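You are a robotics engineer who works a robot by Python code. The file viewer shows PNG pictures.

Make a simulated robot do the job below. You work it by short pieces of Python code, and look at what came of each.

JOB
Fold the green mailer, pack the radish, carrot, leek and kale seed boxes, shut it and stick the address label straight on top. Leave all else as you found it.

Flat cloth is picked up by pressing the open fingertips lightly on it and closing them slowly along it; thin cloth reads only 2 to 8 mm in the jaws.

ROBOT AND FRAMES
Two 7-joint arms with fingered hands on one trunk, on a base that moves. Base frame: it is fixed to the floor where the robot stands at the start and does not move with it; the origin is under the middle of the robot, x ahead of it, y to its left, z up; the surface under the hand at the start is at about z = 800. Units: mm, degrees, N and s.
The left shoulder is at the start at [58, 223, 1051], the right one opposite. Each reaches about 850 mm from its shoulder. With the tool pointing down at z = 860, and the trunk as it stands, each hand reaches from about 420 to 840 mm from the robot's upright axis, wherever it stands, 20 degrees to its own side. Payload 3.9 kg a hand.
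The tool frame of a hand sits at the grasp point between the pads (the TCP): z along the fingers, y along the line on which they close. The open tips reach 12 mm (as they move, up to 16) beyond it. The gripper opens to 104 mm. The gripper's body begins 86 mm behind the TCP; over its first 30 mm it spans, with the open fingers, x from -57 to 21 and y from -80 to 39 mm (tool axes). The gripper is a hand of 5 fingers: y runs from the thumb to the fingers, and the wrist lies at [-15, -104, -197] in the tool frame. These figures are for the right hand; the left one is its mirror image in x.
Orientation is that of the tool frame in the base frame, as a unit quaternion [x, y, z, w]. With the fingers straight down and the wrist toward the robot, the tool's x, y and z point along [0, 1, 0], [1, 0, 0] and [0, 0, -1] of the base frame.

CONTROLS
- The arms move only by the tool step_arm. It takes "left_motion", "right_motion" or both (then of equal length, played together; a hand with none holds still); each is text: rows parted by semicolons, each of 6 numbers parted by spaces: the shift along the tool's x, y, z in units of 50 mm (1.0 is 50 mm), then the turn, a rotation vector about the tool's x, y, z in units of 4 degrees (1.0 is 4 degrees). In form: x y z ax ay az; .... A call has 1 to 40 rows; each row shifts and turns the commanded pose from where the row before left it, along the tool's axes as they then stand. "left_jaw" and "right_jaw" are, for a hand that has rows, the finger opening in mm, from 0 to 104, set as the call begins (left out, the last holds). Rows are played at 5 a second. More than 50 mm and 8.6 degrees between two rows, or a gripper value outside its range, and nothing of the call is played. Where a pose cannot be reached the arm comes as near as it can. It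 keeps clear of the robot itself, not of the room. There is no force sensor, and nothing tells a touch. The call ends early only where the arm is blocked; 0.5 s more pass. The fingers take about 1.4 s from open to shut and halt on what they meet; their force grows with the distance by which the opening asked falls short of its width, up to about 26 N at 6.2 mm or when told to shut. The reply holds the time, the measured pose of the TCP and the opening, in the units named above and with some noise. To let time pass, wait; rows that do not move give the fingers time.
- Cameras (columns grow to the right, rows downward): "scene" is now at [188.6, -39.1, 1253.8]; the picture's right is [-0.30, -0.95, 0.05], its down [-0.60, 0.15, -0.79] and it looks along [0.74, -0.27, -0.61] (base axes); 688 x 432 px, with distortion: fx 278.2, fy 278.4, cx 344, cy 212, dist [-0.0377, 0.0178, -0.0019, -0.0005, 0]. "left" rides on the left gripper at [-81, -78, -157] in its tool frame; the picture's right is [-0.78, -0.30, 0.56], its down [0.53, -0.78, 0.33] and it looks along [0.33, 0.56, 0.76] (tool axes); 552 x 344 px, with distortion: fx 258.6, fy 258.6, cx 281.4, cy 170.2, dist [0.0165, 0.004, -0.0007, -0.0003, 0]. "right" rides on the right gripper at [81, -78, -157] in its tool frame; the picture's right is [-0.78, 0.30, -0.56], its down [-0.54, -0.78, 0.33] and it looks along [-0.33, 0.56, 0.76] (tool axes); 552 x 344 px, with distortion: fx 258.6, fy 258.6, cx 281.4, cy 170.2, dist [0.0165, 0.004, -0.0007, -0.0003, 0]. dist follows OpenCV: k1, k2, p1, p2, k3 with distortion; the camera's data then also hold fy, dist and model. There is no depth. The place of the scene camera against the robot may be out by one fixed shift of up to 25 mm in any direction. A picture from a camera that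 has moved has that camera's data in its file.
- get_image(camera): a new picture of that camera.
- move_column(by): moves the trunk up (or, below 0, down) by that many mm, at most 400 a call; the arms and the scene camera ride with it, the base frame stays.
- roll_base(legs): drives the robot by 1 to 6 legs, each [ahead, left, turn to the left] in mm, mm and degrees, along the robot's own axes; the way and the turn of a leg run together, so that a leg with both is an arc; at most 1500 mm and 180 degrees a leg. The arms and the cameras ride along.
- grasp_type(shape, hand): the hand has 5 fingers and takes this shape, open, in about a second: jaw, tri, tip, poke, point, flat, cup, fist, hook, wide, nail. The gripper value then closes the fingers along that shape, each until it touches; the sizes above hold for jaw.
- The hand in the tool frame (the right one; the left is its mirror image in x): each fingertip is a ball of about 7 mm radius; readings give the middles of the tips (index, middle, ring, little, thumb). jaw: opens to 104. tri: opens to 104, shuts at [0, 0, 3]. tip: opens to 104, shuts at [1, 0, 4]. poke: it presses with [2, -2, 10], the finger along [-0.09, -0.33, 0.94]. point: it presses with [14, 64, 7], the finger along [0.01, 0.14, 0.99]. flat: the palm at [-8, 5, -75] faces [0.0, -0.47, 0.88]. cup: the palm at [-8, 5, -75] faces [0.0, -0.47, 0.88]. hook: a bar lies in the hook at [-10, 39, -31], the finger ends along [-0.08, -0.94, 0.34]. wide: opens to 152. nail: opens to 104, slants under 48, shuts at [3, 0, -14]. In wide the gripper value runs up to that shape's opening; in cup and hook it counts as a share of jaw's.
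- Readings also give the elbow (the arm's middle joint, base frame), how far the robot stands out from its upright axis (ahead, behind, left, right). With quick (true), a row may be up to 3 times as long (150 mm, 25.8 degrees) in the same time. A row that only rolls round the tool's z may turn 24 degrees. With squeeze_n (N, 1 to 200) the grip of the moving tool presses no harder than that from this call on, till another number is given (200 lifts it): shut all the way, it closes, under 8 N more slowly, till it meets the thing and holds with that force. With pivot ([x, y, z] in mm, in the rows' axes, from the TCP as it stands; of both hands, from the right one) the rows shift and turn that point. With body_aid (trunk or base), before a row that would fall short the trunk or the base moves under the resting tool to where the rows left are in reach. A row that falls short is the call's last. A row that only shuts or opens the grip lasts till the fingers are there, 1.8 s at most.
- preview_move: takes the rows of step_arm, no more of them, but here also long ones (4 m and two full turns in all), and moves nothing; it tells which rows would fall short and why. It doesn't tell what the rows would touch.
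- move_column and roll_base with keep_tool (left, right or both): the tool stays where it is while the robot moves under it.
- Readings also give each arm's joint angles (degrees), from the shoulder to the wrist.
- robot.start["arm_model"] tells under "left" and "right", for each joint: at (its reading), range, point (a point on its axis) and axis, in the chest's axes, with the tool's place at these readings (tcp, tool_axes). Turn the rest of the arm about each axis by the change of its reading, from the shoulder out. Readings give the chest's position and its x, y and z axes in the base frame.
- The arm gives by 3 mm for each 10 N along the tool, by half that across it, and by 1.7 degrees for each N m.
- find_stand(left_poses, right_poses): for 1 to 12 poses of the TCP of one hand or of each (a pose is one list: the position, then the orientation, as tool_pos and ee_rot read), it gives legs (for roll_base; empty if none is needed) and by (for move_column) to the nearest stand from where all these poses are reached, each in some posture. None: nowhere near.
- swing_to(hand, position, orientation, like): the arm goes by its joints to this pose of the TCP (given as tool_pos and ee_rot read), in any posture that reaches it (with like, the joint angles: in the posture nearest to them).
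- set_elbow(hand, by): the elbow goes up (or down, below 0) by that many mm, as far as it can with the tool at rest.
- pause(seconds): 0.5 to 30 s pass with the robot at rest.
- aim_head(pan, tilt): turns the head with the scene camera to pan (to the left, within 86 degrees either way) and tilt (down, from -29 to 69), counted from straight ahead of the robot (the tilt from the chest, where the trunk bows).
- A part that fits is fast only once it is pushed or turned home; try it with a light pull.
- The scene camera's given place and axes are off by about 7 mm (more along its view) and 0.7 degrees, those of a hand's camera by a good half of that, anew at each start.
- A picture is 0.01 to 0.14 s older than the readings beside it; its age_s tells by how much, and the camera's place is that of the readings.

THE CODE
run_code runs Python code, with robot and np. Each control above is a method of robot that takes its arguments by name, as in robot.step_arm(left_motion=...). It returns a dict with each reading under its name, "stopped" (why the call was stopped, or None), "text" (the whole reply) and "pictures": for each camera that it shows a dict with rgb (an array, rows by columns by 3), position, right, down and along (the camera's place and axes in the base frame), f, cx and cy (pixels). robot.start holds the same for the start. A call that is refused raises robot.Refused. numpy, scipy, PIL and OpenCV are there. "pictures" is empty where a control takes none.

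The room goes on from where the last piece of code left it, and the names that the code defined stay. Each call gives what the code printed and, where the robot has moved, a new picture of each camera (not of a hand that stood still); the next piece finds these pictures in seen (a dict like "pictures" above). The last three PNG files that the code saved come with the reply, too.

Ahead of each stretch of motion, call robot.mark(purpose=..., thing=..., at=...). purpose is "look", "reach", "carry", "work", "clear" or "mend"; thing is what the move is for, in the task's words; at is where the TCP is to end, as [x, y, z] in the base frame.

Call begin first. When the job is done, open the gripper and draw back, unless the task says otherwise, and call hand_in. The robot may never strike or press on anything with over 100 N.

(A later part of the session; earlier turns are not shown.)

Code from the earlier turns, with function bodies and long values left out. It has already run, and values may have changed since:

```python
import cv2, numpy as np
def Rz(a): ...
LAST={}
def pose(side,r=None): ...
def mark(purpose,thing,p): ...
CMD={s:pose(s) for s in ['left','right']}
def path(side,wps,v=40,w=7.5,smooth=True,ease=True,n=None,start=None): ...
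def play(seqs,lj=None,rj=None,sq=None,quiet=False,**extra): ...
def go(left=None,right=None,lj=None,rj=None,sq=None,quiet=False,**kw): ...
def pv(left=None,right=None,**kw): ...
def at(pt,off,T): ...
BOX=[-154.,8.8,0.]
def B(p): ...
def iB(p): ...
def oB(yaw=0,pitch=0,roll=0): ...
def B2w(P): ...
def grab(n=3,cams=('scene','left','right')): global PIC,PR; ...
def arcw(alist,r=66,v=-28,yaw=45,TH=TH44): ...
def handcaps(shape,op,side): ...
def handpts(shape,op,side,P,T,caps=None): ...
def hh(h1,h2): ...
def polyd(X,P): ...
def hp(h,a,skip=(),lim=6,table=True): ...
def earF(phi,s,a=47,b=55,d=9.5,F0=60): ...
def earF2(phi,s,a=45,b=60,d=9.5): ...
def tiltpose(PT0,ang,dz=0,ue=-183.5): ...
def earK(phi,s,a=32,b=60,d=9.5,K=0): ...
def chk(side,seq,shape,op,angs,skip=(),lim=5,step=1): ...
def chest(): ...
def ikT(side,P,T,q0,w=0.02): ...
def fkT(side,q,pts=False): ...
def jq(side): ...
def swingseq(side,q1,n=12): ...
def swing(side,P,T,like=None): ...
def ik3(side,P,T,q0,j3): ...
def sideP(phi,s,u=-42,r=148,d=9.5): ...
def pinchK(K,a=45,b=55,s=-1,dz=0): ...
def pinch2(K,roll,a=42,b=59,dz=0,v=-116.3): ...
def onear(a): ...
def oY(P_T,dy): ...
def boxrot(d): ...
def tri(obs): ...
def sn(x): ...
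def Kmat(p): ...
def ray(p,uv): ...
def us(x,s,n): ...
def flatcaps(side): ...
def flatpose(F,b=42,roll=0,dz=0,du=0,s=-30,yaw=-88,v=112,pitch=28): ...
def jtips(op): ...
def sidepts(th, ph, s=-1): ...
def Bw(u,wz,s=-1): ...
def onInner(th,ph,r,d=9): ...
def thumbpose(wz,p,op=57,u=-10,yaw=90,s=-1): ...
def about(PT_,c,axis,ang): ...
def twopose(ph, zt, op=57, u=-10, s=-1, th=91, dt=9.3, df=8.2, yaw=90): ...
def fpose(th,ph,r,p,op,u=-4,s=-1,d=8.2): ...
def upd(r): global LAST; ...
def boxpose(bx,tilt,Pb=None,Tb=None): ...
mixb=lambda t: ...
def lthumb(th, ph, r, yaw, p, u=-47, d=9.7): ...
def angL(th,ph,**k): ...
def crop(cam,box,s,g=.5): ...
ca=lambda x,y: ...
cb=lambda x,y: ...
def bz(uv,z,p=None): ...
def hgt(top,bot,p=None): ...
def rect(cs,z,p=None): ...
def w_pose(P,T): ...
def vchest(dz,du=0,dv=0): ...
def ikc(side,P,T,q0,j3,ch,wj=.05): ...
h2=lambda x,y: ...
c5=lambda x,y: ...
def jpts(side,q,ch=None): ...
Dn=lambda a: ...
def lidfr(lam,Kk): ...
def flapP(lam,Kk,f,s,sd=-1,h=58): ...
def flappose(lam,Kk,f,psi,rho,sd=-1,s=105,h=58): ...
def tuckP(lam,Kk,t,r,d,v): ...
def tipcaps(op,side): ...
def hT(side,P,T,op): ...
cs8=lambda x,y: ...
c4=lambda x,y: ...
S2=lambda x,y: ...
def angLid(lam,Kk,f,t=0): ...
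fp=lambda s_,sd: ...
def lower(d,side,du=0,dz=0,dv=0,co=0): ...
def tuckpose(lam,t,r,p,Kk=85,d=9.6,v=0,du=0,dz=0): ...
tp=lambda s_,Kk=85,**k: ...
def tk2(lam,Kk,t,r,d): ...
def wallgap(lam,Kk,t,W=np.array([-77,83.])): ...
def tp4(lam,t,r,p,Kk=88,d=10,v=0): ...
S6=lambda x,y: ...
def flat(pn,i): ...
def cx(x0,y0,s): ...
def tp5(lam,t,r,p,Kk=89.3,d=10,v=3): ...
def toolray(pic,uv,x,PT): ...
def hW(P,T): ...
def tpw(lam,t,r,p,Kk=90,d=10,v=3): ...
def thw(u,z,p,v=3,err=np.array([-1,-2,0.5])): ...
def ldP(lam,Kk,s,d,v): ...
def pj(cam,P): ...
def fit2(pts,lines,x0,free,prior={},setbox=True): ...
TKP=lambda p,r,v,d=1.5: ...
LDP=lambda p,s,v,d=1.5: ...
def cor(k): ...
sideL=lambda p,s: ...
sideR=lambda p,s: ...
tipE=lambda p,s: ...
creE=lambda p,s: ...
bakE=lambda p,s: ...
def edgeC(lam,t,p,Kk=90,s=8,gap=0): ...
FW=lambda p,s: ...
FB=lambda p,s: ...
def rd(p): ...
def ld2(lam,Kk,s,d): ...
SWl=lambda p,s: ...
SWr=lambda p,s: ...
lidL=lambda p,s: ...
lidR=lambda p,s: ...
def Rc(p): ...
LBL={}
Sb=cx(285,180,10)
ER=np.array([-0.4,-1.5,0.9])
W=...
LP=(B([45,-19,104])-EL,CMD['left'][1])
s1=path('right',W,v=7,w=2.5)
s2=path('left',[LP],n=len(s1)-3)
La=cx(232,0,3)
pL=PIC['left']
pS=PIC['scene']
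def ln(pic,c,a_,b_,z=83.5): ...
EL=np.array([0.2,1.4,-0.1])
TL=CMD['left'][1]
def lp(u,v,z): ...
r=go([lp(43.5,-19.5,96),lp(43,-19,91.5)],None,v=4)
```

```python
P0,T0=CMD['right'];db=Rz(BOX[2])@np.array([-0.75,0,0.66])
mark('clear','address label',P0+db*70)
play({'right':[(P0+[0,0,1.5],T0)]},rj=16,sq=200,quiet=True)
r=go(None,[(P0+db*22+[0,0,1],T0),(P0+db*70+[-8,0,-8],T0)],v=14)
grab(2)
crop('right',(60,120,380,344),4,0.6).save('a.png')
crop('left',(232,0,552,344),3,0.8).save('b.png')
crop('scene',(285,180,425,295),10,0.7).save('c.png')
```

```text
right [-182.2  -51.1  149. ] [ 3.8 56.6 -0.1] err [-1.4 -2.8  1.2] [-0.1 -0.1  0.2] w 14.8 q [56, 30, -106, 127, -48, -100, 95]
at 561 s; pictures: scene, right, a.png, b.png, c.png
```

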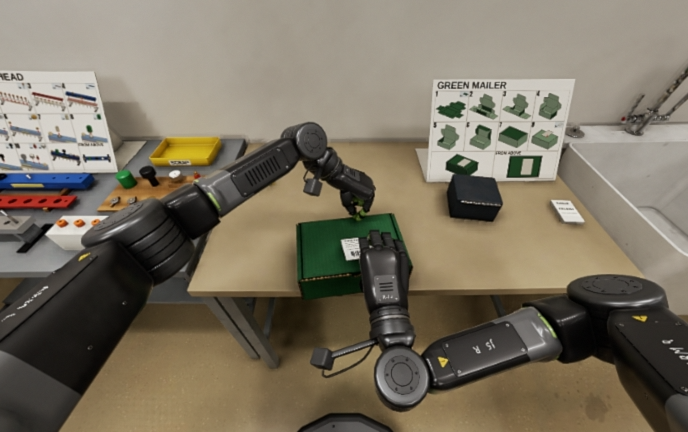

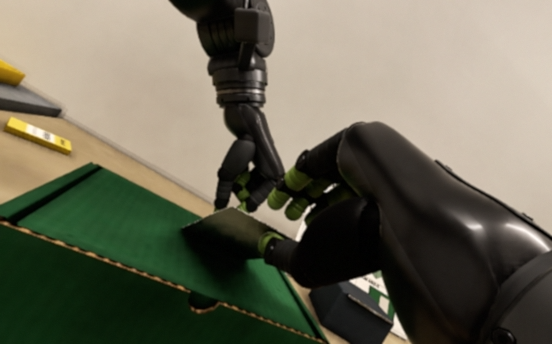

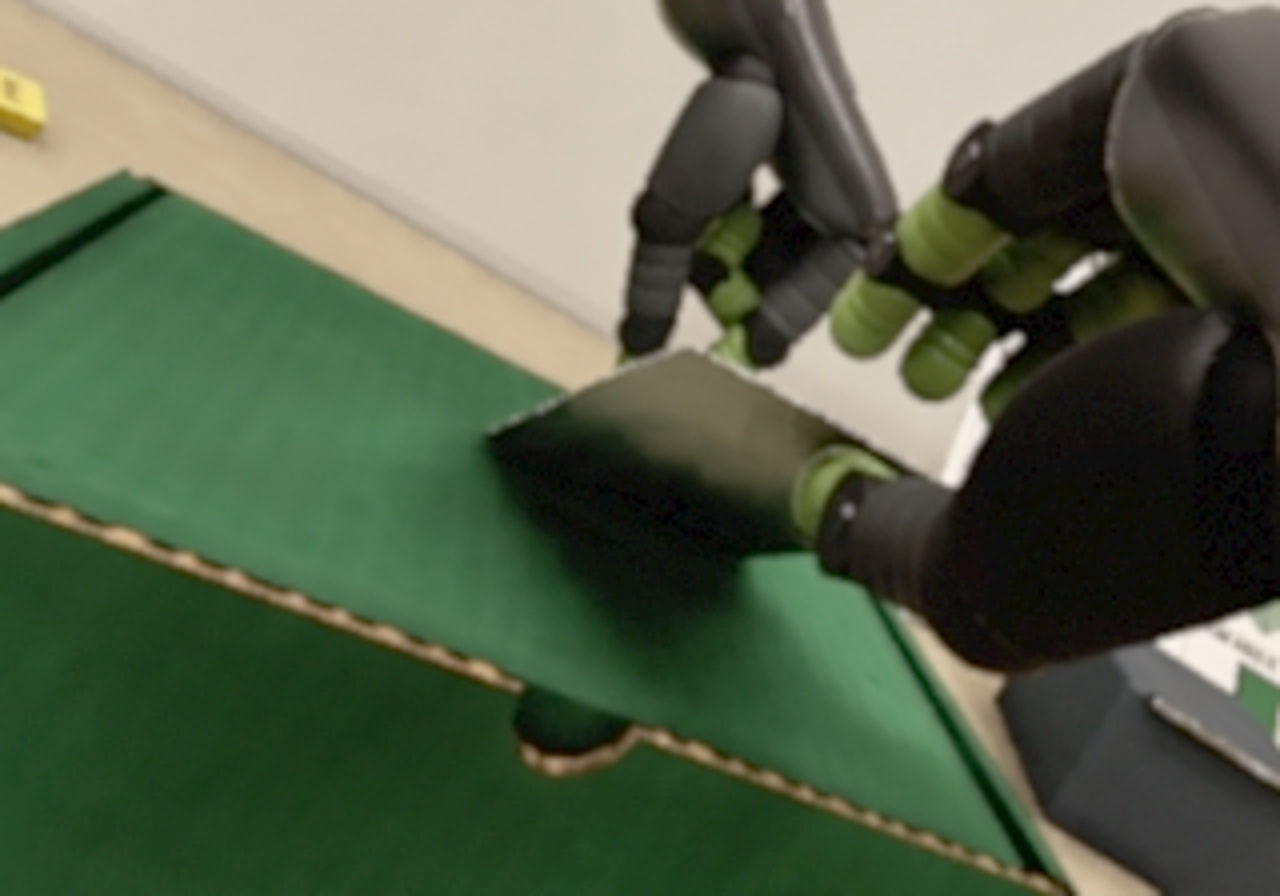

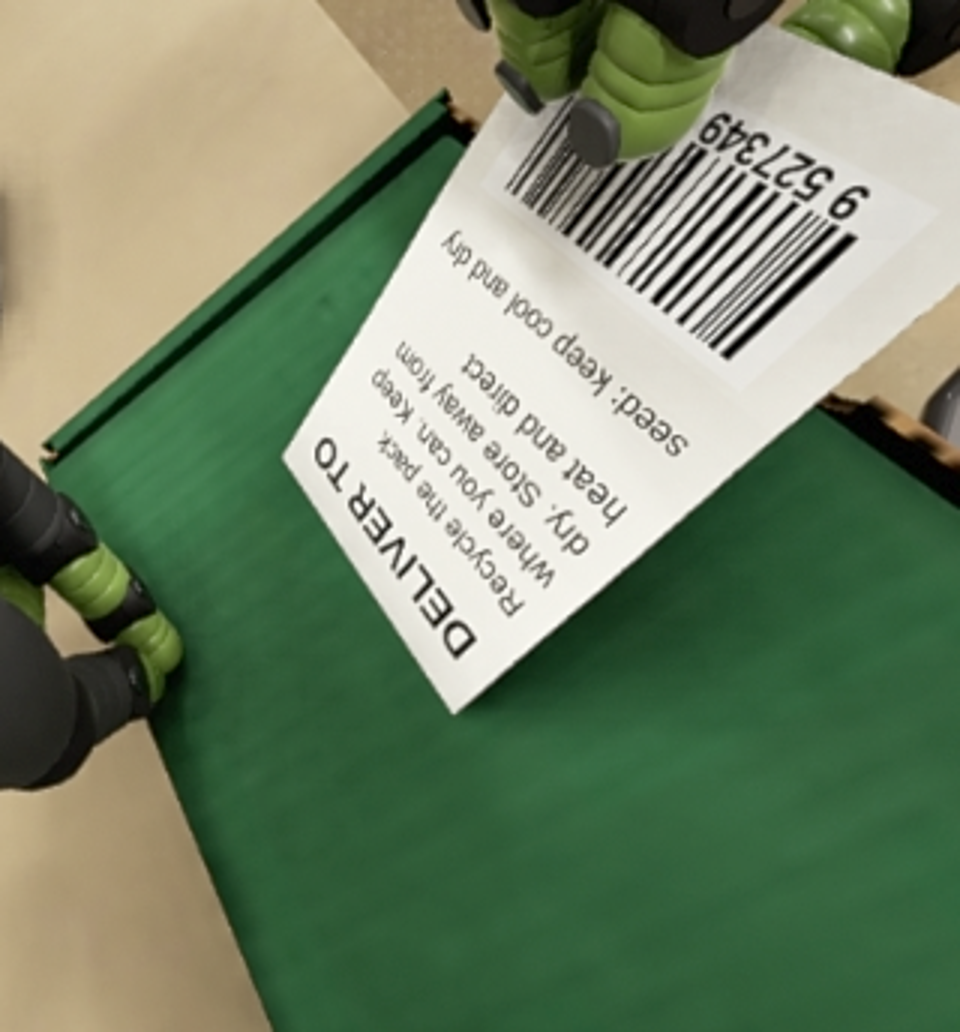

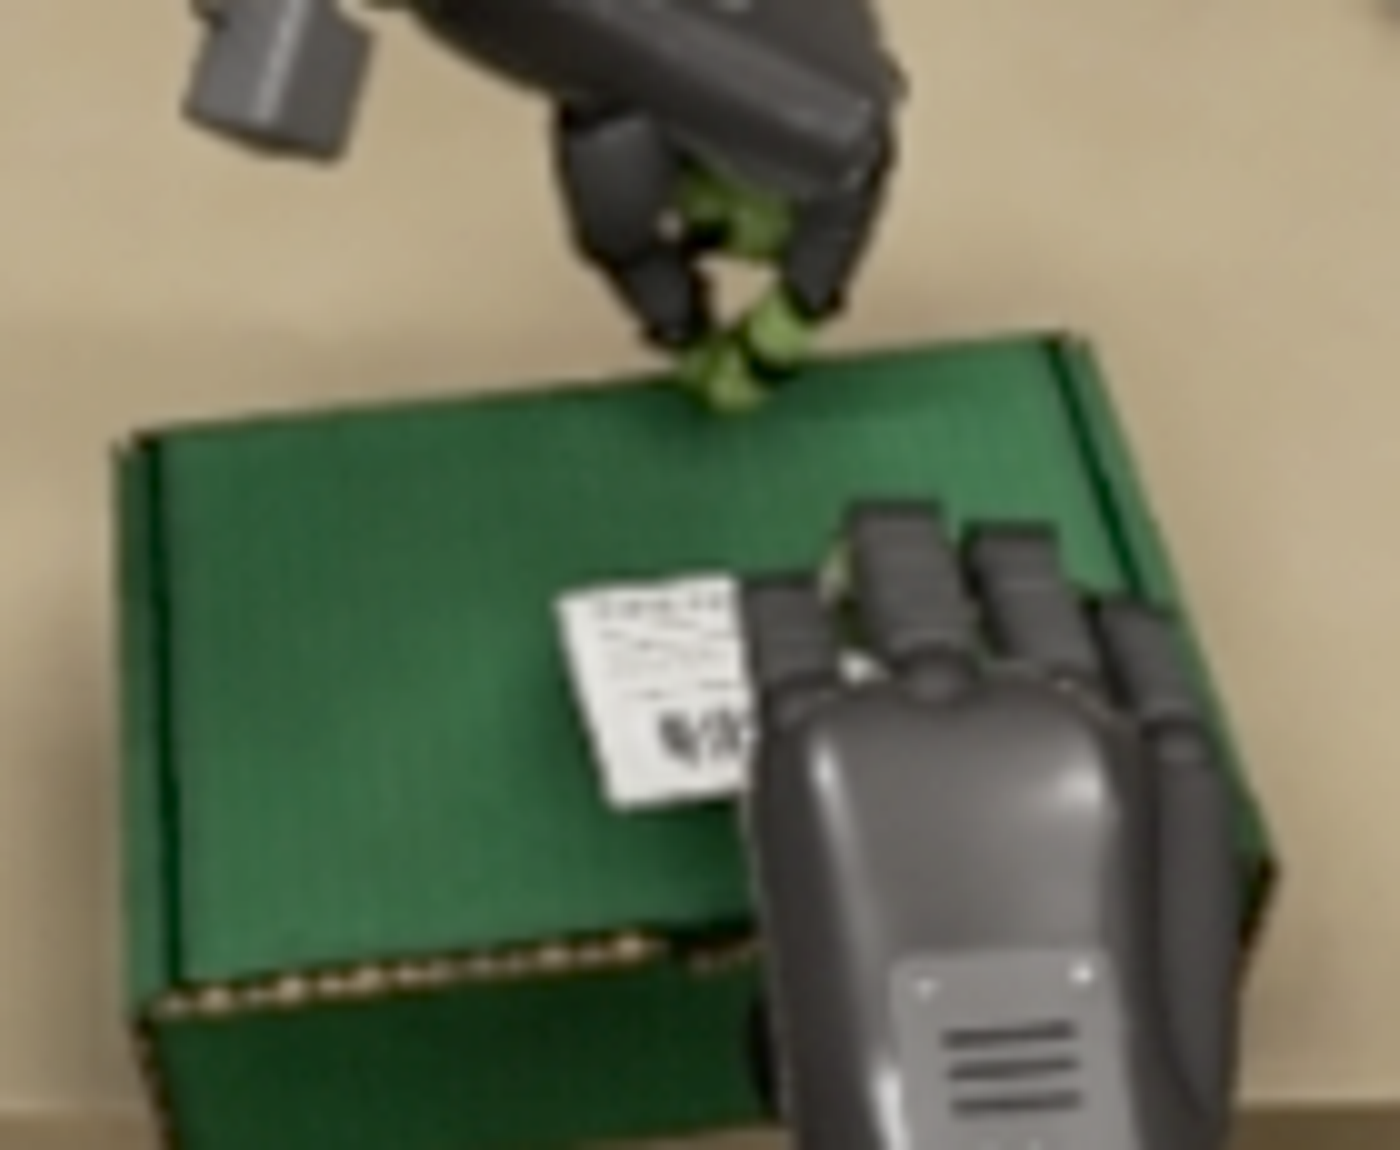

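```python
BOX_old=list(BOX)
La=cx(232,0,3);Ra=cx(60,120,4);Sb=cx(285,180,10)
pts=[('scene',lambda p:LDP(p,0,107),Sb(163,436)),('scene',lambda p:LDP(p,0,-107),Sb(1040,340)),('scene',lambda p:LDP(p,149.5,107),Sb(184,984)),('scene',lambda p:B([76.5,120.5,82]),Sb(112,446)),('scene',lambda p:B([76.5,-120.5,82]),Sb(1090,345)),('scene',lambda p:B([-76.5,-120.5,82]),Sb(1276,866)),('scene',lambda p:B([-76.5,120.5,82]),Sb(130,1015)),
('left',lambda p:LDP(p,149.5,-107),La(450,135)),('left',lambda p:LDP(p,0,-107),La(50,472)),('left',lambda p:B([-76.5,-120.5,82]),La(445,89)),('right',lambda p:LDP(p,0,107),Ra(166,192)),('right',lambda p:LDP(p,149.5,-107),Ra(1025,866)),('right',lambda p:B([76.5,120.5,82.5]),Ra(127,170))]
lines=[('left',creE,La(960,505)),('left',bakE,La(150,720)),('left',bakE,La(275,1030)),('scene',FW,Sb(220,1000)),('scene',FW,Sb(620,947)),('right',bakE,Ra(565,390)),('right',FW,Ra(60,518)),('right',FW,Ra(900,825))]
p=fit2(pts,lines,dict(lam=0,K=88,t=88,Fu=-75,Fz=81,Lt=72.4,R=22,hw=102.5),['u','v','a','K','lam','Fu','sx','sy','lx','ly'],prior=dict(sx=(-.8,1),sy=(0,1),lx=(1.4,2),ly=(2.8,2),Fu=(-76,2)))
pL,pS,pR=PIC['left'],PIC['scene'],PIC['right']
P,T=pose('right');print('TCP',iB(P),'left',iB(pose('left')[0]),LAST['right_fingertips'])
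for n,o in [('farL',[(pL,La(453,714)),(pR,Ra(486,434)),(pS,Sb(556,595))]),('nearL',[(pR,Ra(690,347)),(pS,Sb(614,810))])]:
    X,e=tri(o);LBL[n]=iB(X);print(n,iB(X).round(1),e,'tool',(T.T@(X-P)).round(1))
print('farR',iB(bz(La(282,457),LBL['farL'][2],pL)))
print('corners table',[B([-78,s*121,0]).round(0) for s in (1,-1)])
```

```text
{'u': -115.0, 'v': -27.3, 'a': 7.0, 'K': 87.3, 'lam': -1.8, 'Fu': -76.9, 'sx': -1.2, 'sy': -0.0, 'lx': 0.8, 'ly': 5.3} res [ 0.  -1.2 -0.2 -0.6  0.6 -0.1 -0.4 -0.   0.4 -0.2  0.7  0.6 -0.8 -0.1  0.8  0.7 -1.2 -0.2 -0.5 -0.6  4.8 -1.6  0.6 -0.3 -1.  -1.8 -0.1  0.  -1.1 -0.6 -1.1
  2.4  1.5 -0.3 -0.4 -0.  -0.3  1.3 -0.4]
TCP [-69.66174094 -15.41711138 149.        ] left [ 69.97206344 -21.35349705  94.9       ] [[6.5, 15.0, 3.6], [-11.0, 14.8, 3.5], [-27.2, 14.4, 0.2], [-41.2, 18.6, -12.2], [-0.2, -17.1, 3.0]]
farL [18.7 21.8 79.9] [1.7, 3.0, 1.4] tool [ 42.4 -10.3 109.8]
nearL [-80.6  22.1 140.5] [1.5, 1.5] tool [ 36.8 -14.3  -6.3]
farR [ 18.2373484  -52.56228346  79.94636533]
corners table [array([-207.,   83.,    0.]), array([-178., -157.,    0.])]
at 561 s; pictures: none, as the robot has not moved
```

```python
ER=np.array([-0.8,-2,0.9])
HV=(B([-21,-19,161])-ER,oB(-1.3,70))
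mark('mend','address label',HV[0])
play({'right':[CMD['right']]},rj=0,sq=5,quiet=True)
W=[(B([-68,-16,161])-ER,oB(-2.5,64)),(B([-55,-17,165])-ER,oB(-1.8,69)),HV]
Pl,Tl=CMD['left']
LU=(B([66,-19,132])-EL,oB(-92.6,0));TL=LU[1]
s1=path('right',W,v=12,w=3.5);s2=path('left',[(Pl+[0,0,15],Tl),LU],v=14)
r=play({'right':list(s1),'left':list(s2)})
print(r['right_fingertips'])
grab(2)
crop('right',(60,120,380,344),4,0.6).save('a.png')
crop('left',(232,0,552,344),3,0.8).save('b.png')
crop('scene',(285,190,425,305),10,0.7).save('c.png')
```

```text
right [-133.1  -48.4  159.5] [ 6.2 70.2 -0.7] err [-0.4 -1.7 -0.6] [-0.2 -0.2 -0.2] w 0.0 q [56, 30, -105, 115, -60, -92, 103]
left [-46.1 -37.8 131.6] [-85.9  -0.2   0.1] err [ 1.2  1.7 -0.5] [ 0.2 -0.1 -0.3] w 0.0 q [76, 12, -70, 61, 93, -68, -44]
[[6.1, 2.8, 3.6], [-12.0, 3.1, 4.3], [-28.2, 0.2, -0.1], [-43.4, 1.5, -12.5], [-0.5, -8.9, 3.8]]
at 564 s; pictures: scene, right, left, a.png, b.png, c.png
```

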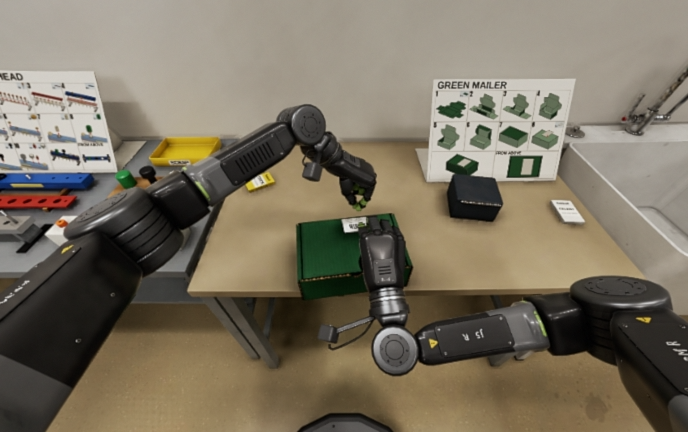

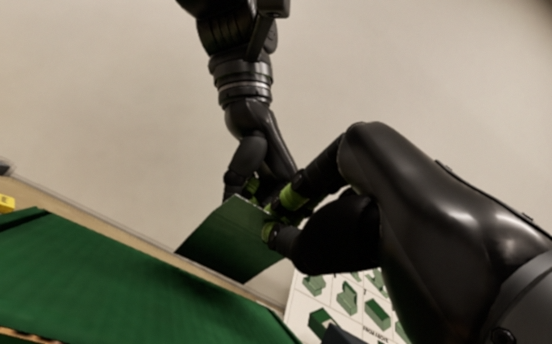

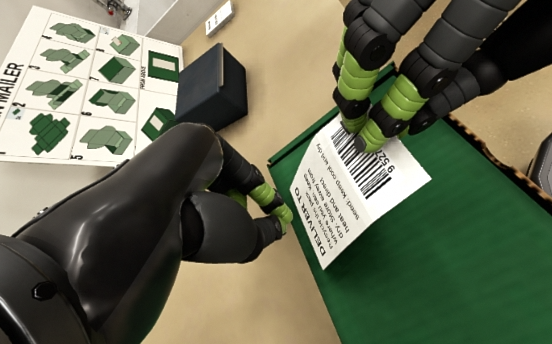

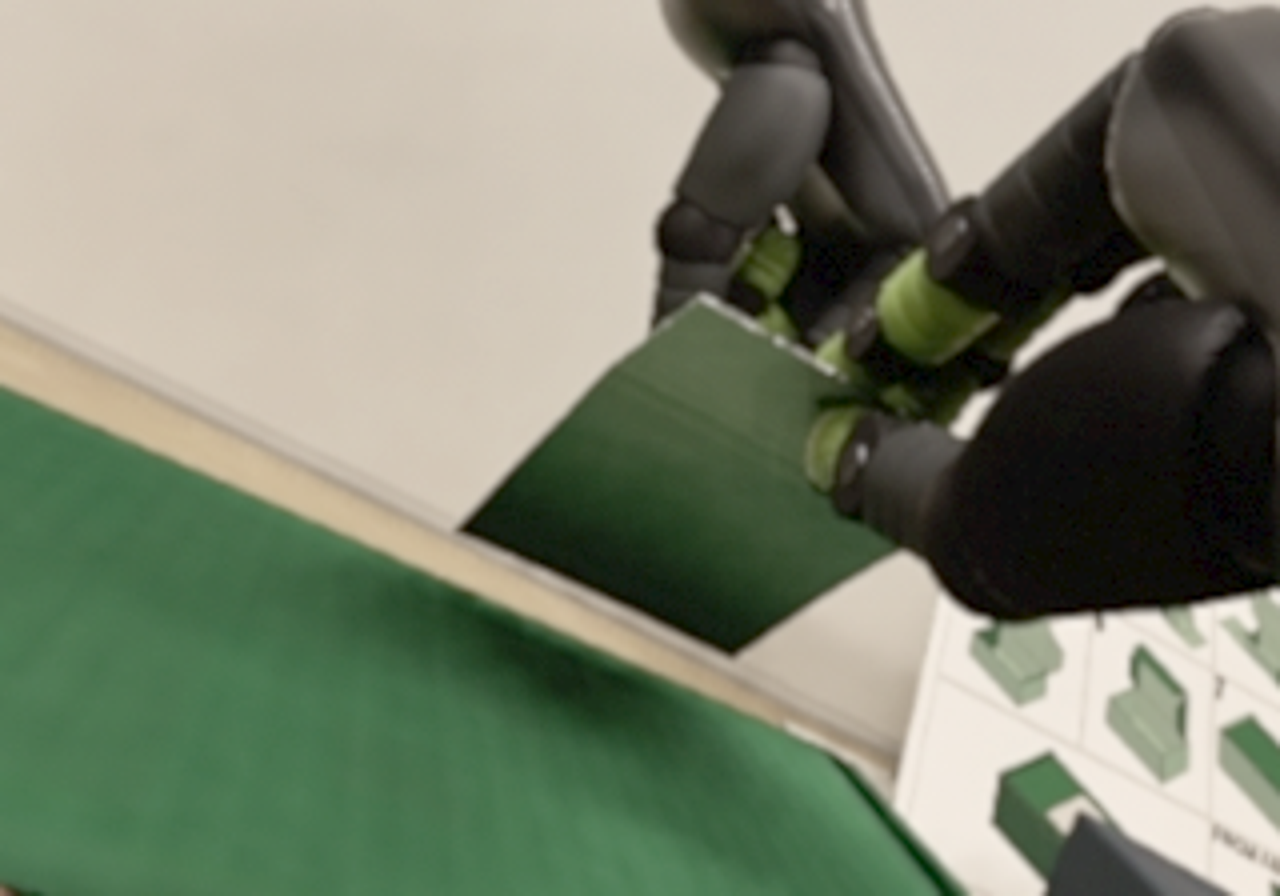

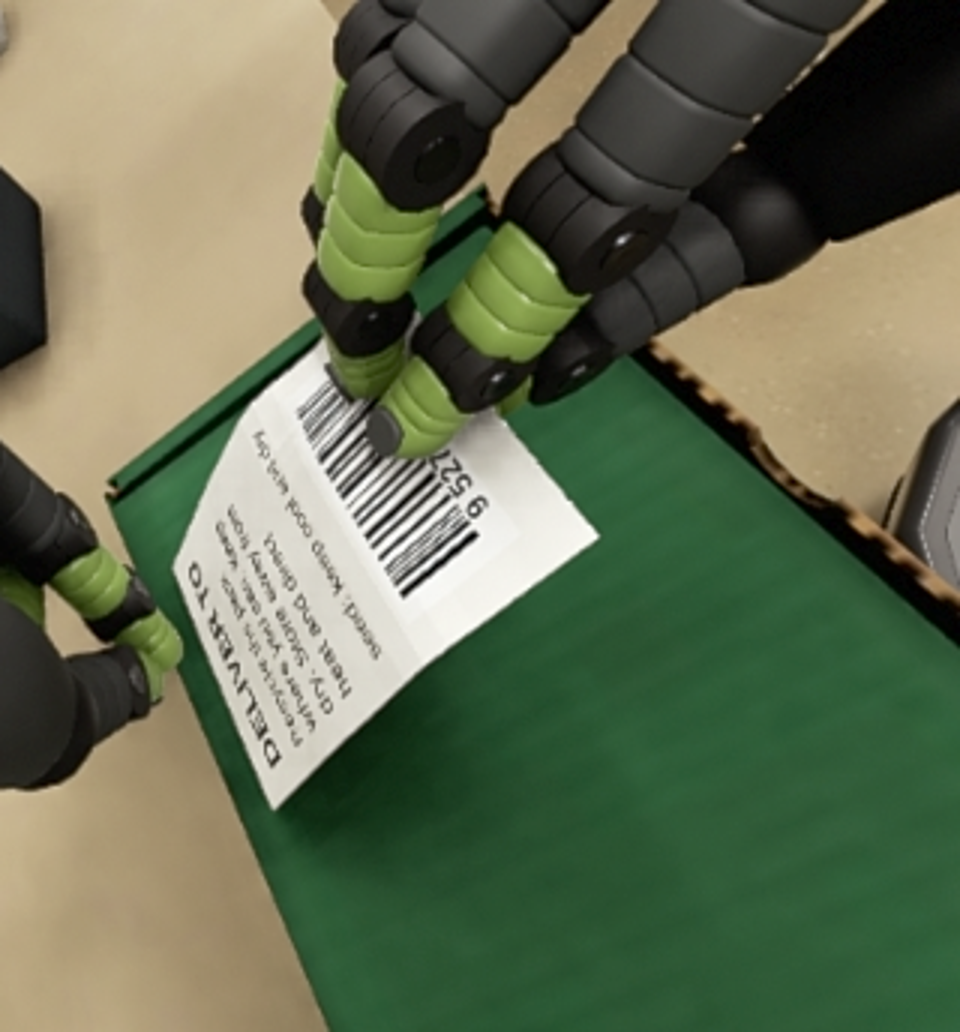

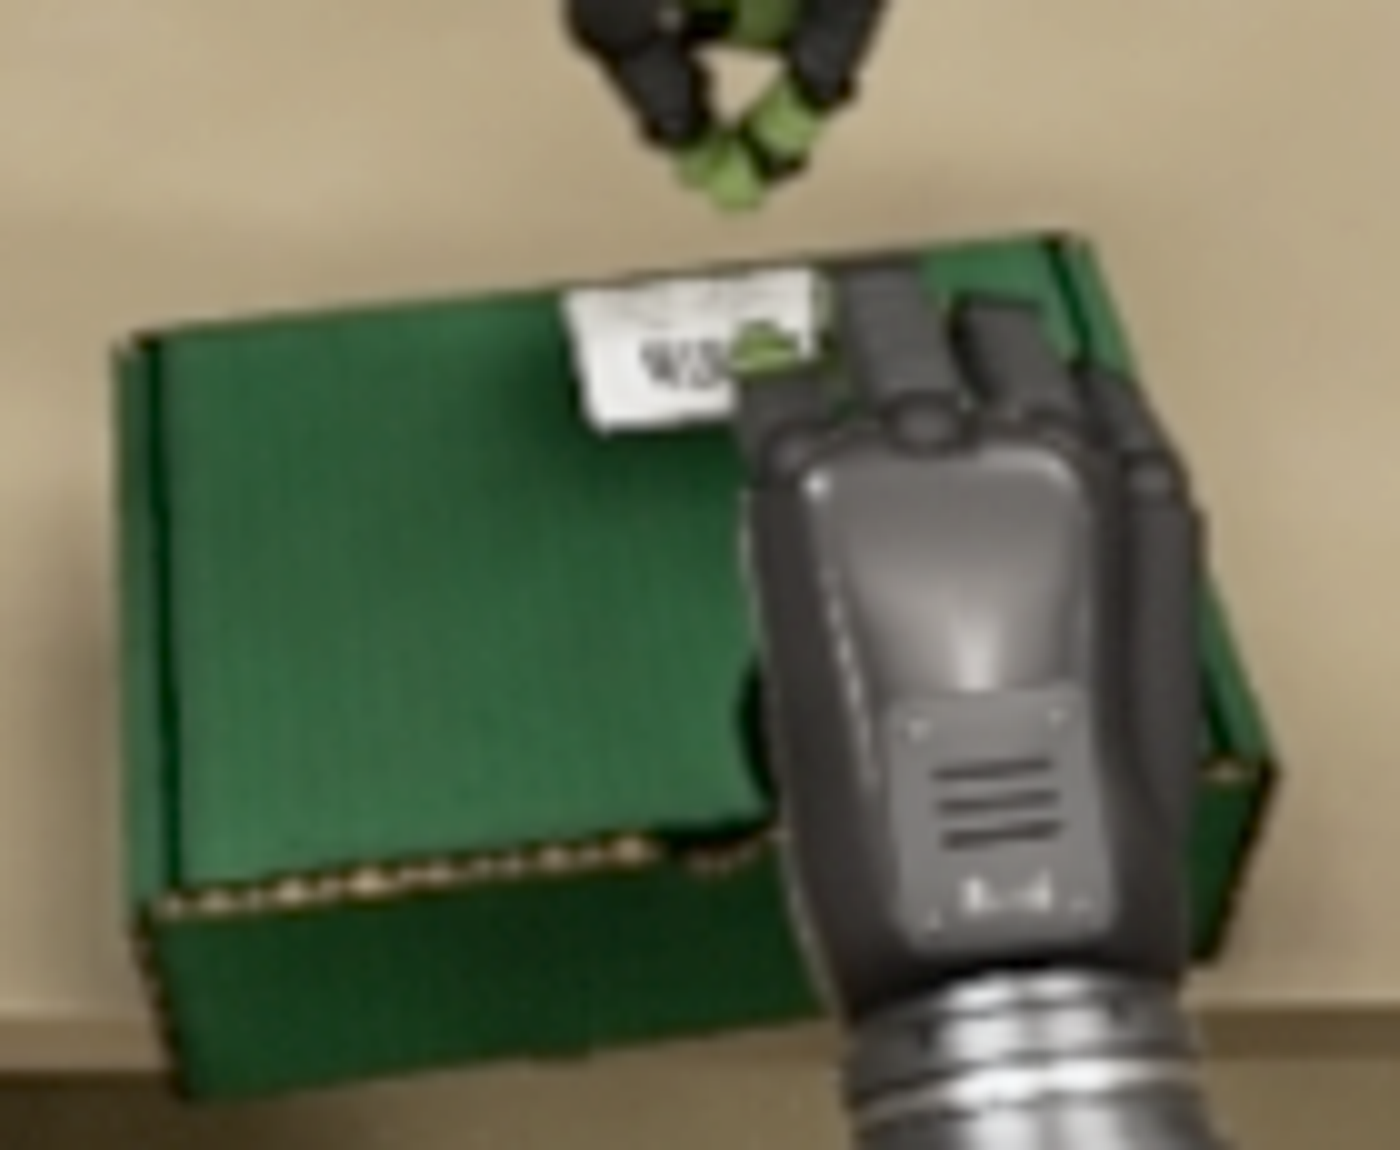

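```python
Sb=cx(285,190,10)
pL,pS,pR=PIC['left'],PIC['scene'],PIC['right']
P,T=pose('right');print('TCP',iB(P))
for n,o in [('farL',[(pL,La(275,810)),(pR,Ra(458,528))]),('farR',[(pL,La(173,567)),(pR,Ra(733,656))]),('kinkL',[(pL,La(424,668)),(pR,Ra(607,370))]),('nearL',[(pL,La(600,536)),(pR,Ra(702,294))])]:
    X,e=tri(o);LBL[n]=iB(X);print(n,iB(X).round(1),e,'tool',(T.T@(X-P)).round(1))
print('kinkR',iB(bz(La(250,403),LBL['kinkL'][2],pL)))
print('lid back',ln(pL,La,(181,672),(330,1030),83.4),'lid right',ln(pL,La,(116,508),(220,432),82.8),'front',ln(pL,La,(640,366),(960,650),79))
print('scene back',ln(pS,Sb,(163,336),(1040,240),83.4),'left',ln(pS,Sb,(163,336),(184,884),81))
```

```text
TCP [-20.53873324 -18.80091318 159.5       ]
farL [66.2 14.9 95.2] [1.6, 1.6] tool [ 36.2 -31.2 102.6]
farR [ 64.2 -60.3  95.3] [0.9, 0.9] tool [-39.  -31.4 102.5]
kinkL [  9.9  17.1 140.6] [1.2, 1.2] tool [36.8 -7.6 34.1]
nearL [-25.5  18.4 157.9] [1.2, 1.2] tool [37.  -3.4 -5.1]
kinkR [ 11.59745725 -56.06093228 140.59490901]
lid back ([80.7, -34.3], [80.9, 61.9], np.float64(-0.1)) lid right ([79.6, -101.1], [33.5, -100.1], np.float64(-1.3)) front ([-68.2, -37.6], [-68.4, 47.4], np.float64(0.2))
scene back ([77.4, 109.9], [78.9, -104.1], np.float64(0.4)) left ([79.5, 110.2], [-69.8, 110.3], np.float64(-0.0))
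at 564 s; pictures: none, as the robot has not moved
```

```python
ER=np.array([-0.6,-1.8,-0.2]);EL=np.array([0.7,1.6,0.])
W=[(B([u,-19,z])-ER,oB(0.2,p_)) for u,z,p_ in [(-22,152,70),(-22.2,147.3,70),(-30.5,138,67),(-35.3,127,62),(-36.3,116,57),(-35.3,107.8,52)]]
s1=path('right',W,v=7,w=2.5);s2=path('left',[lp(56,-19,114),lp(44,-19,99)],n=len(s1)-3)
print(len(s1),hp(handpts('jaw',0,'right',W[-1][0]+ER,W[-1][1]),angLid(-2,87.5,87,86),lim=12),hh(handpts('jaw',0,'right',*W[-1]),hT('left',*lp(8,-19,88),0)))
mark('carry','address label',W[-1][0])
r=play({'right':list(s1),'left':[CMD['left']]*3+list(s2)})
grab(1)
crop('left',(232,0,552,344),3,0.8).save('b.png')
crop('scene',(285,190,425,305),10,0.7).save('c.png')
print(iB(pose('left')[0]),iB(pose('right')[0]))
```

```text
12 {} (16, 'ring', 'idx')
right [-147.5  -51.5  110.1] [ 7.5 52.3 -0.2] err [-0.4 -2.9  2.1] [-0.1 -0.4  0.1] w 0.0 q [55, 33, -103, 120, -44, -87, 100]
left [-69.1 -40.6  99.6] [-85.4  -0.2  -0. ] err [0.6 1.8 0.6] [0.2 0.  0.2] w 0.0 q [71, 15, -72, 68, 90, -65, -40]
[ 43.92621324 -18.82690105  99.6       ] [-35.25748999 -20.10406312 110.1       ]
at 567 s; pictures: scene, right, left, b.png, c.png
```

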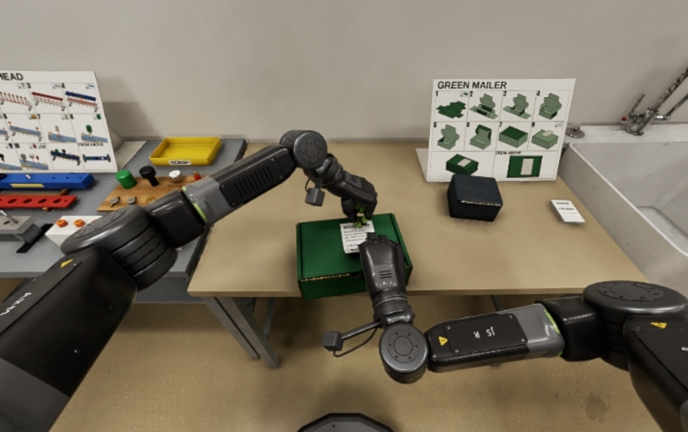

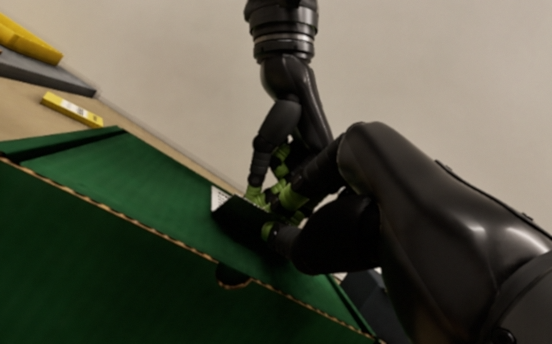

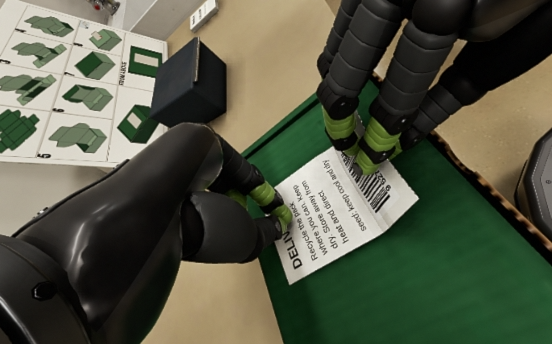

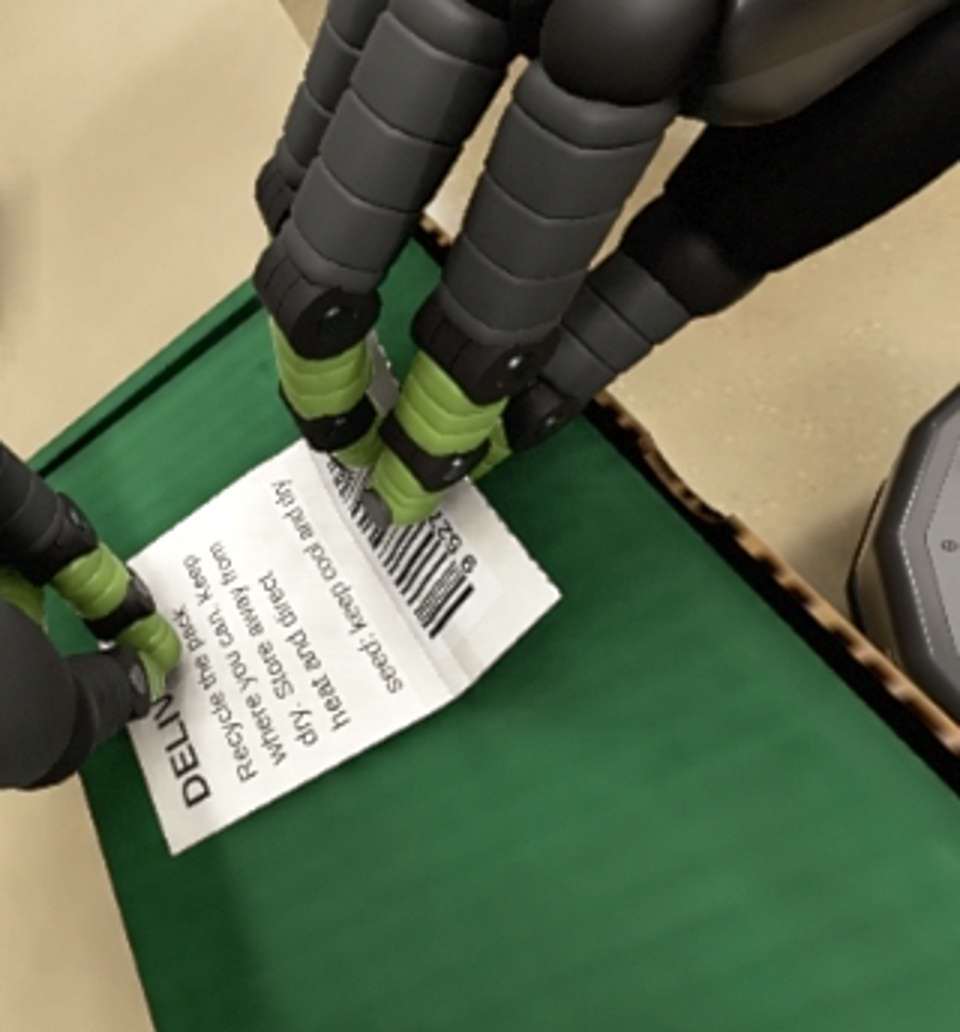

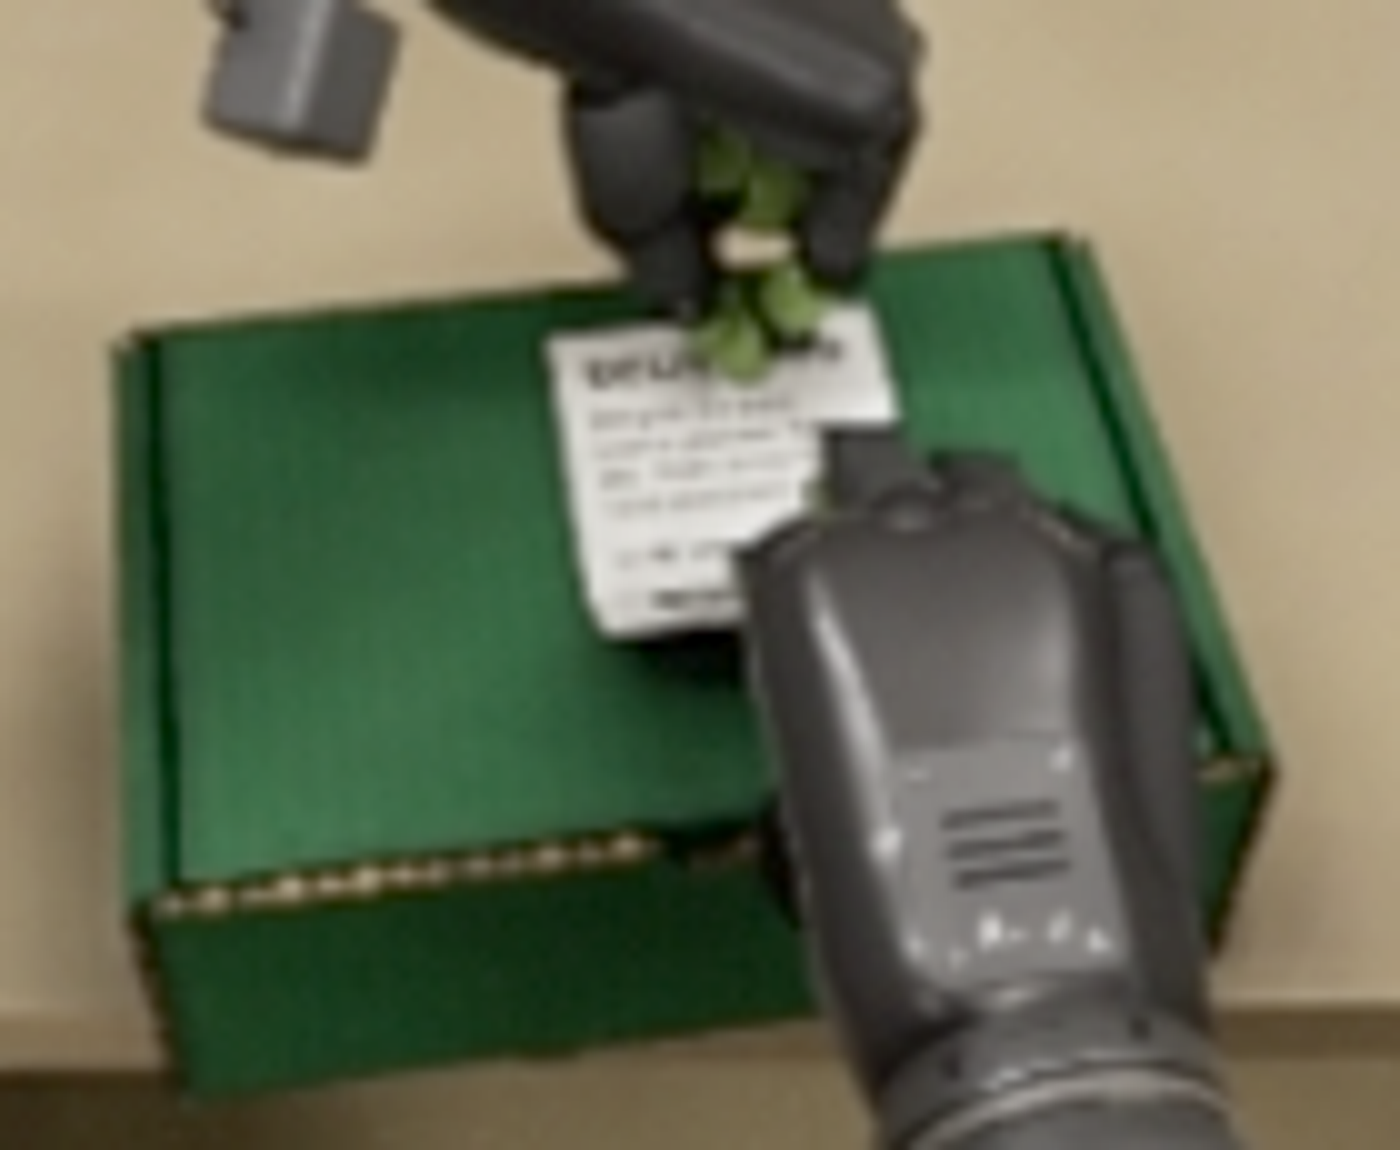

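```python
pL,pS=PIC['left'],PIC['scene'];an={}
for n,a_,b_,z in [('lab far',(171,854),(127,732),82.9),('lab left',(171,854),(330,772),82.3),('lab right',(128,560),(215,497),82.3),('lid back',(78,780),(160,1030),83.4),('lid right',(40,482),(256,305),82),('lid front',(592,420),(960,798),79)]: an[n]=ln(pL,La,a_,b_,z);print(n,an[n])
for n,a_,b_,z in [('lab far',(546,337),(866,306),82.9),('lab left',(546,337),(580,570),82),('lid back',(163,336),(1040,240),83.4),('lid left',(163,336),(184,884),81)]: an['s'+n]=ln(pS,Sb,a_,b_,z);print('scene',n,an['s'+n])
dA=np.mean([an[k][2] for k in an if 'lab' in k])-np.mean([an[k][2] for k in an if 'lid' in k]);print('angle',dA)
if abs(dA)<3:
    mark('work','address label',lp(44,-19,88)[0])
    r=go([lp(44,-19,88)],None,v=4)
    print(r['left_fingertips'],iB(pose('left')[0]))
    grab(1)
    crop('right',(60,120,380,344),4,0.5).save('a.png')
    crop('left',(232,0,552,344),3,0.8).save('b.png')
```

```text
lab far ([62.7, 20.2], [63.1, -11.6], np.float64(0.8))
lab left ([63.0, 20.1], [18.6, 21.4], np.float64(-1.7))
lab right ([44.7, -56.0], [13.1, -56.2], np.float64(0.2))
lid back ([81.5, -7.4], [79.4, 51.2], np.float64(2.1))
lid right ([63.6, -101.8], [-24.7, -103.6], np.float64(1.2))
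lid front ([-69.0, -17.0], [-68.7, 67.6], np.float64(-0.2))
scene lab far ([64.4, 19.8], [63.6, -57.5], np.float64(-0.6))
scene lab left ([65.2, 19.7], [-3.9, 20.6], np.float64(-0.7))
scene lid back ([76.9, 110.0], [78.5, -104.0], np.float64(0.4))
scene lid left ([79.0, 110.3], [-70.3, 110.3], np.float64(-0.0))
angle -1.0999999999999999
left [-69.4 -40.3  90.9] [-85.5  -0.3   0.2] err [0.3 2.1 2.9] [ 0.3 -0.2  0. ] w 0.0 q [71, 14, -72, 67, 90, -64, -41]
[[-3.7, -10.2, -2.9], [8.6, -1.3, -58.9], [25.1, -4.4, -67.0], [36.4, -5.7, -70.6], [6.3, 7.2, -2.4]] [ 43.65427051 -18.47186985  90.9       ]
at 568 s; pictures: scene, left, a.png, b.png
```

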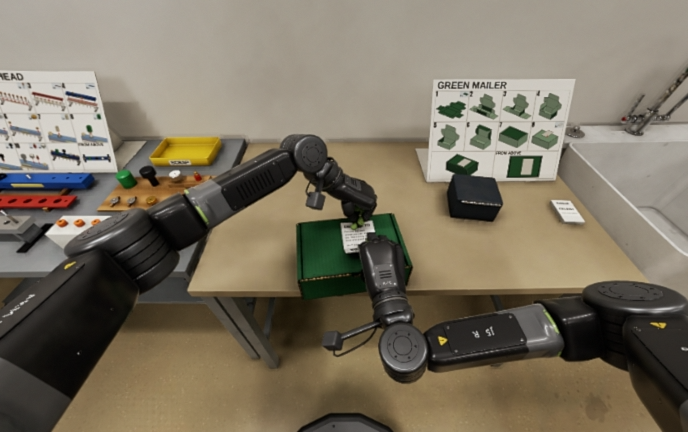

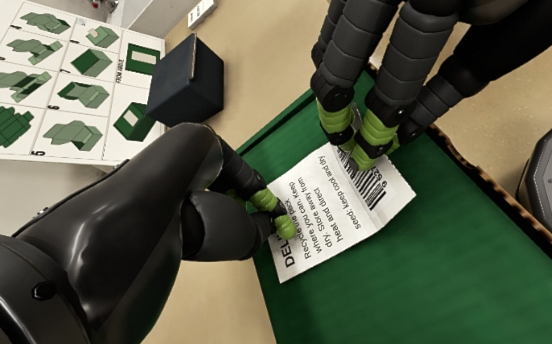

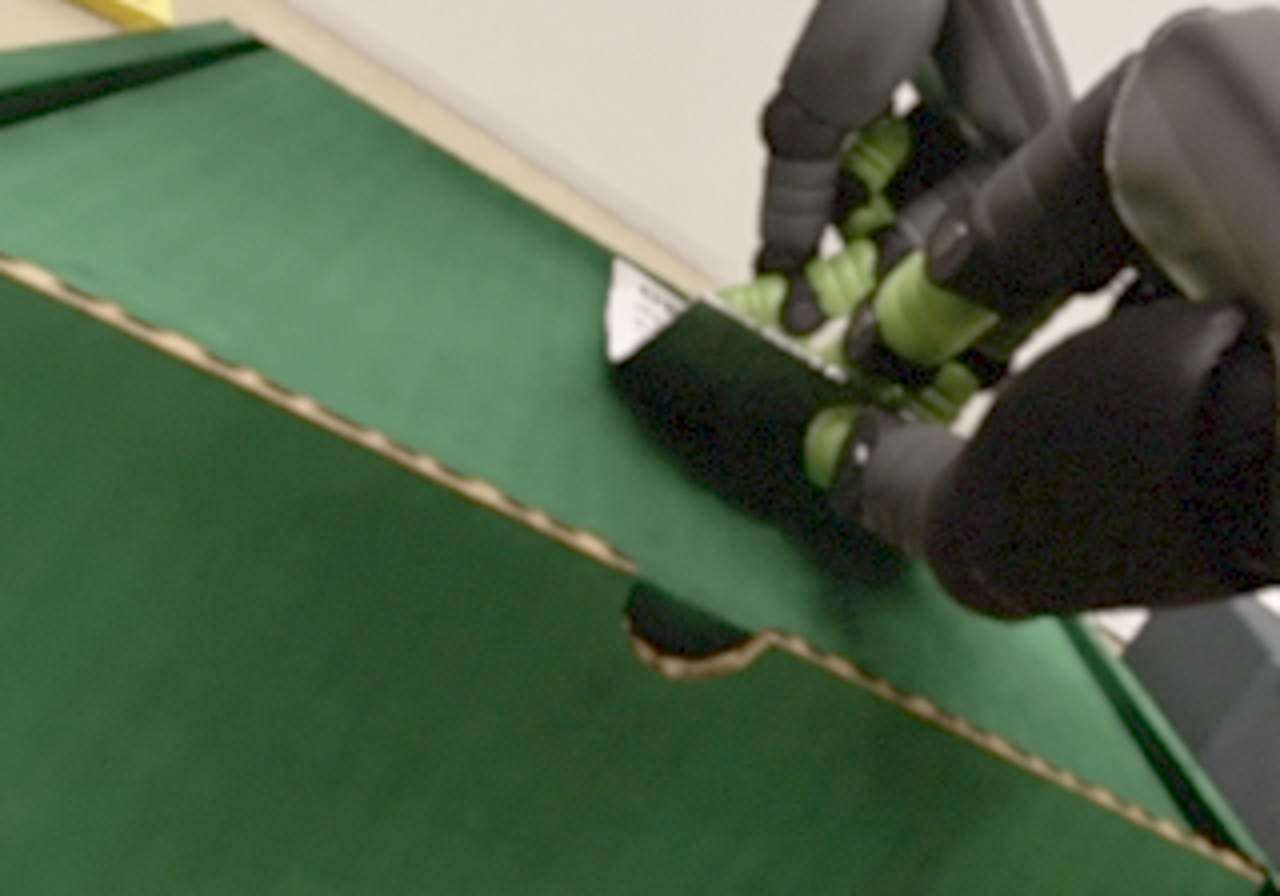

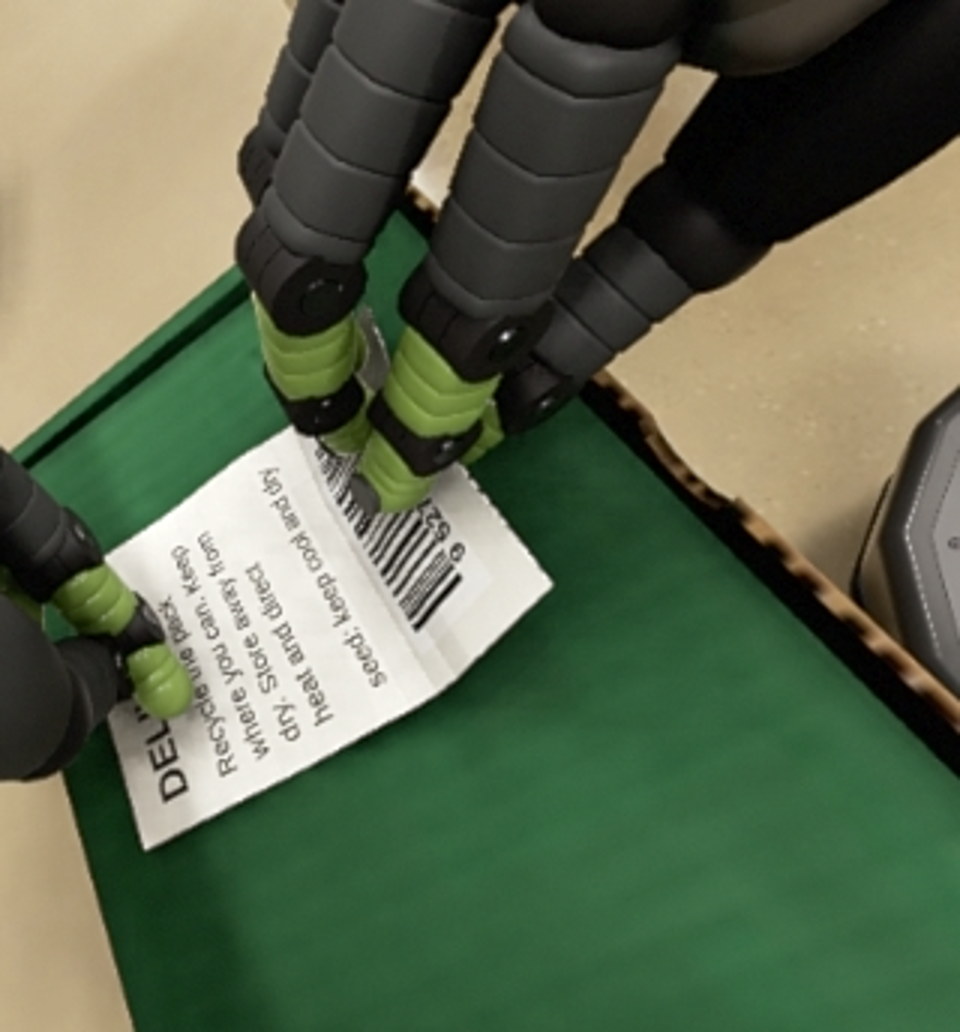

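```python
PK=np.array([-2,-2,10.]);TK=oB(-90,25)
def pk(u,v,z): 
    P_,T_=at(B([u,v,z]),PK,TK);return P_-EL,T_
for s in [(44,-19,108),(44,-19,78),(8,-19,76),(-34,-19,74)]: print(ikc('left',*pk(*s),[71,14,-72,67,90,-64,-41],-72,chest()),hh(handpts('jaw',0,'right',*pose('right')),hT('left',*pk(*s),0)))
pv([lp(44,-19,108),pk(44,-19,108)],None,v=15)
mark('mend','address label',pk(44,-19,108)[0])
go([lp(44,-19,106),pk(46,-19,108)],None,v=15,w=6)
r=upd(robot.grasp_type(shape='poke',hand='left'))
print(r['stopped'],r['left_fingertips'],r['left_grip_width'],pose('left')[0]-CMD['left'][0])
grab(1)
crop('right',(60,60,380,344),3,0.5).save('a.png')
crop('left',(132,0,552,344),3,0.8).save('b.png')
```

```text
([66, 25, -72, 73, 116, -45, -59], np.float64(0.0)) (56, 'mid', 'idx')
([63, 24, -72, 70, 116, -45, -64], np.float64(0.0)) (53, 'mid', 'idx')
([60, 27, -72, 81, 110, -41, -57], np.float64(0.0)) (17, 'mid', 'idx')
([57, 31, -72, 91, 102, -38, -48], np.float64(0.0)) (-16, 'idx', 'idx')
7 rows: every row is in reach
left fingertips at the last pose, as now bent (base frame): [[547.0, -85.0, 916.0], [563.0, -72.0, 971.0], [580.0, -68.0, 975.0], [592.0, -68.0, 980.0], [554.0, -102.0, 922.0]]
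left [-65.6 -36.4 118.3] [-83.1  24.8   0.3] err [0.4 3.1 0.4] [ 0.2 -0.3  0. ] w 0.0 q [59, 22, -58, 74, 103, -53, -56]
None [[-1.8, 4.3, 4.1], [8.8, -3.5, -41.6], [24.9, -6.5, -49.1], [37.2, -9.0, -55.8], [-10.8, 1.3, -38.5]] 0.0 [-0.02581779  3.1196768   0.69168561]
at 572 s; pictures: scene, left, a.png, b.png
```

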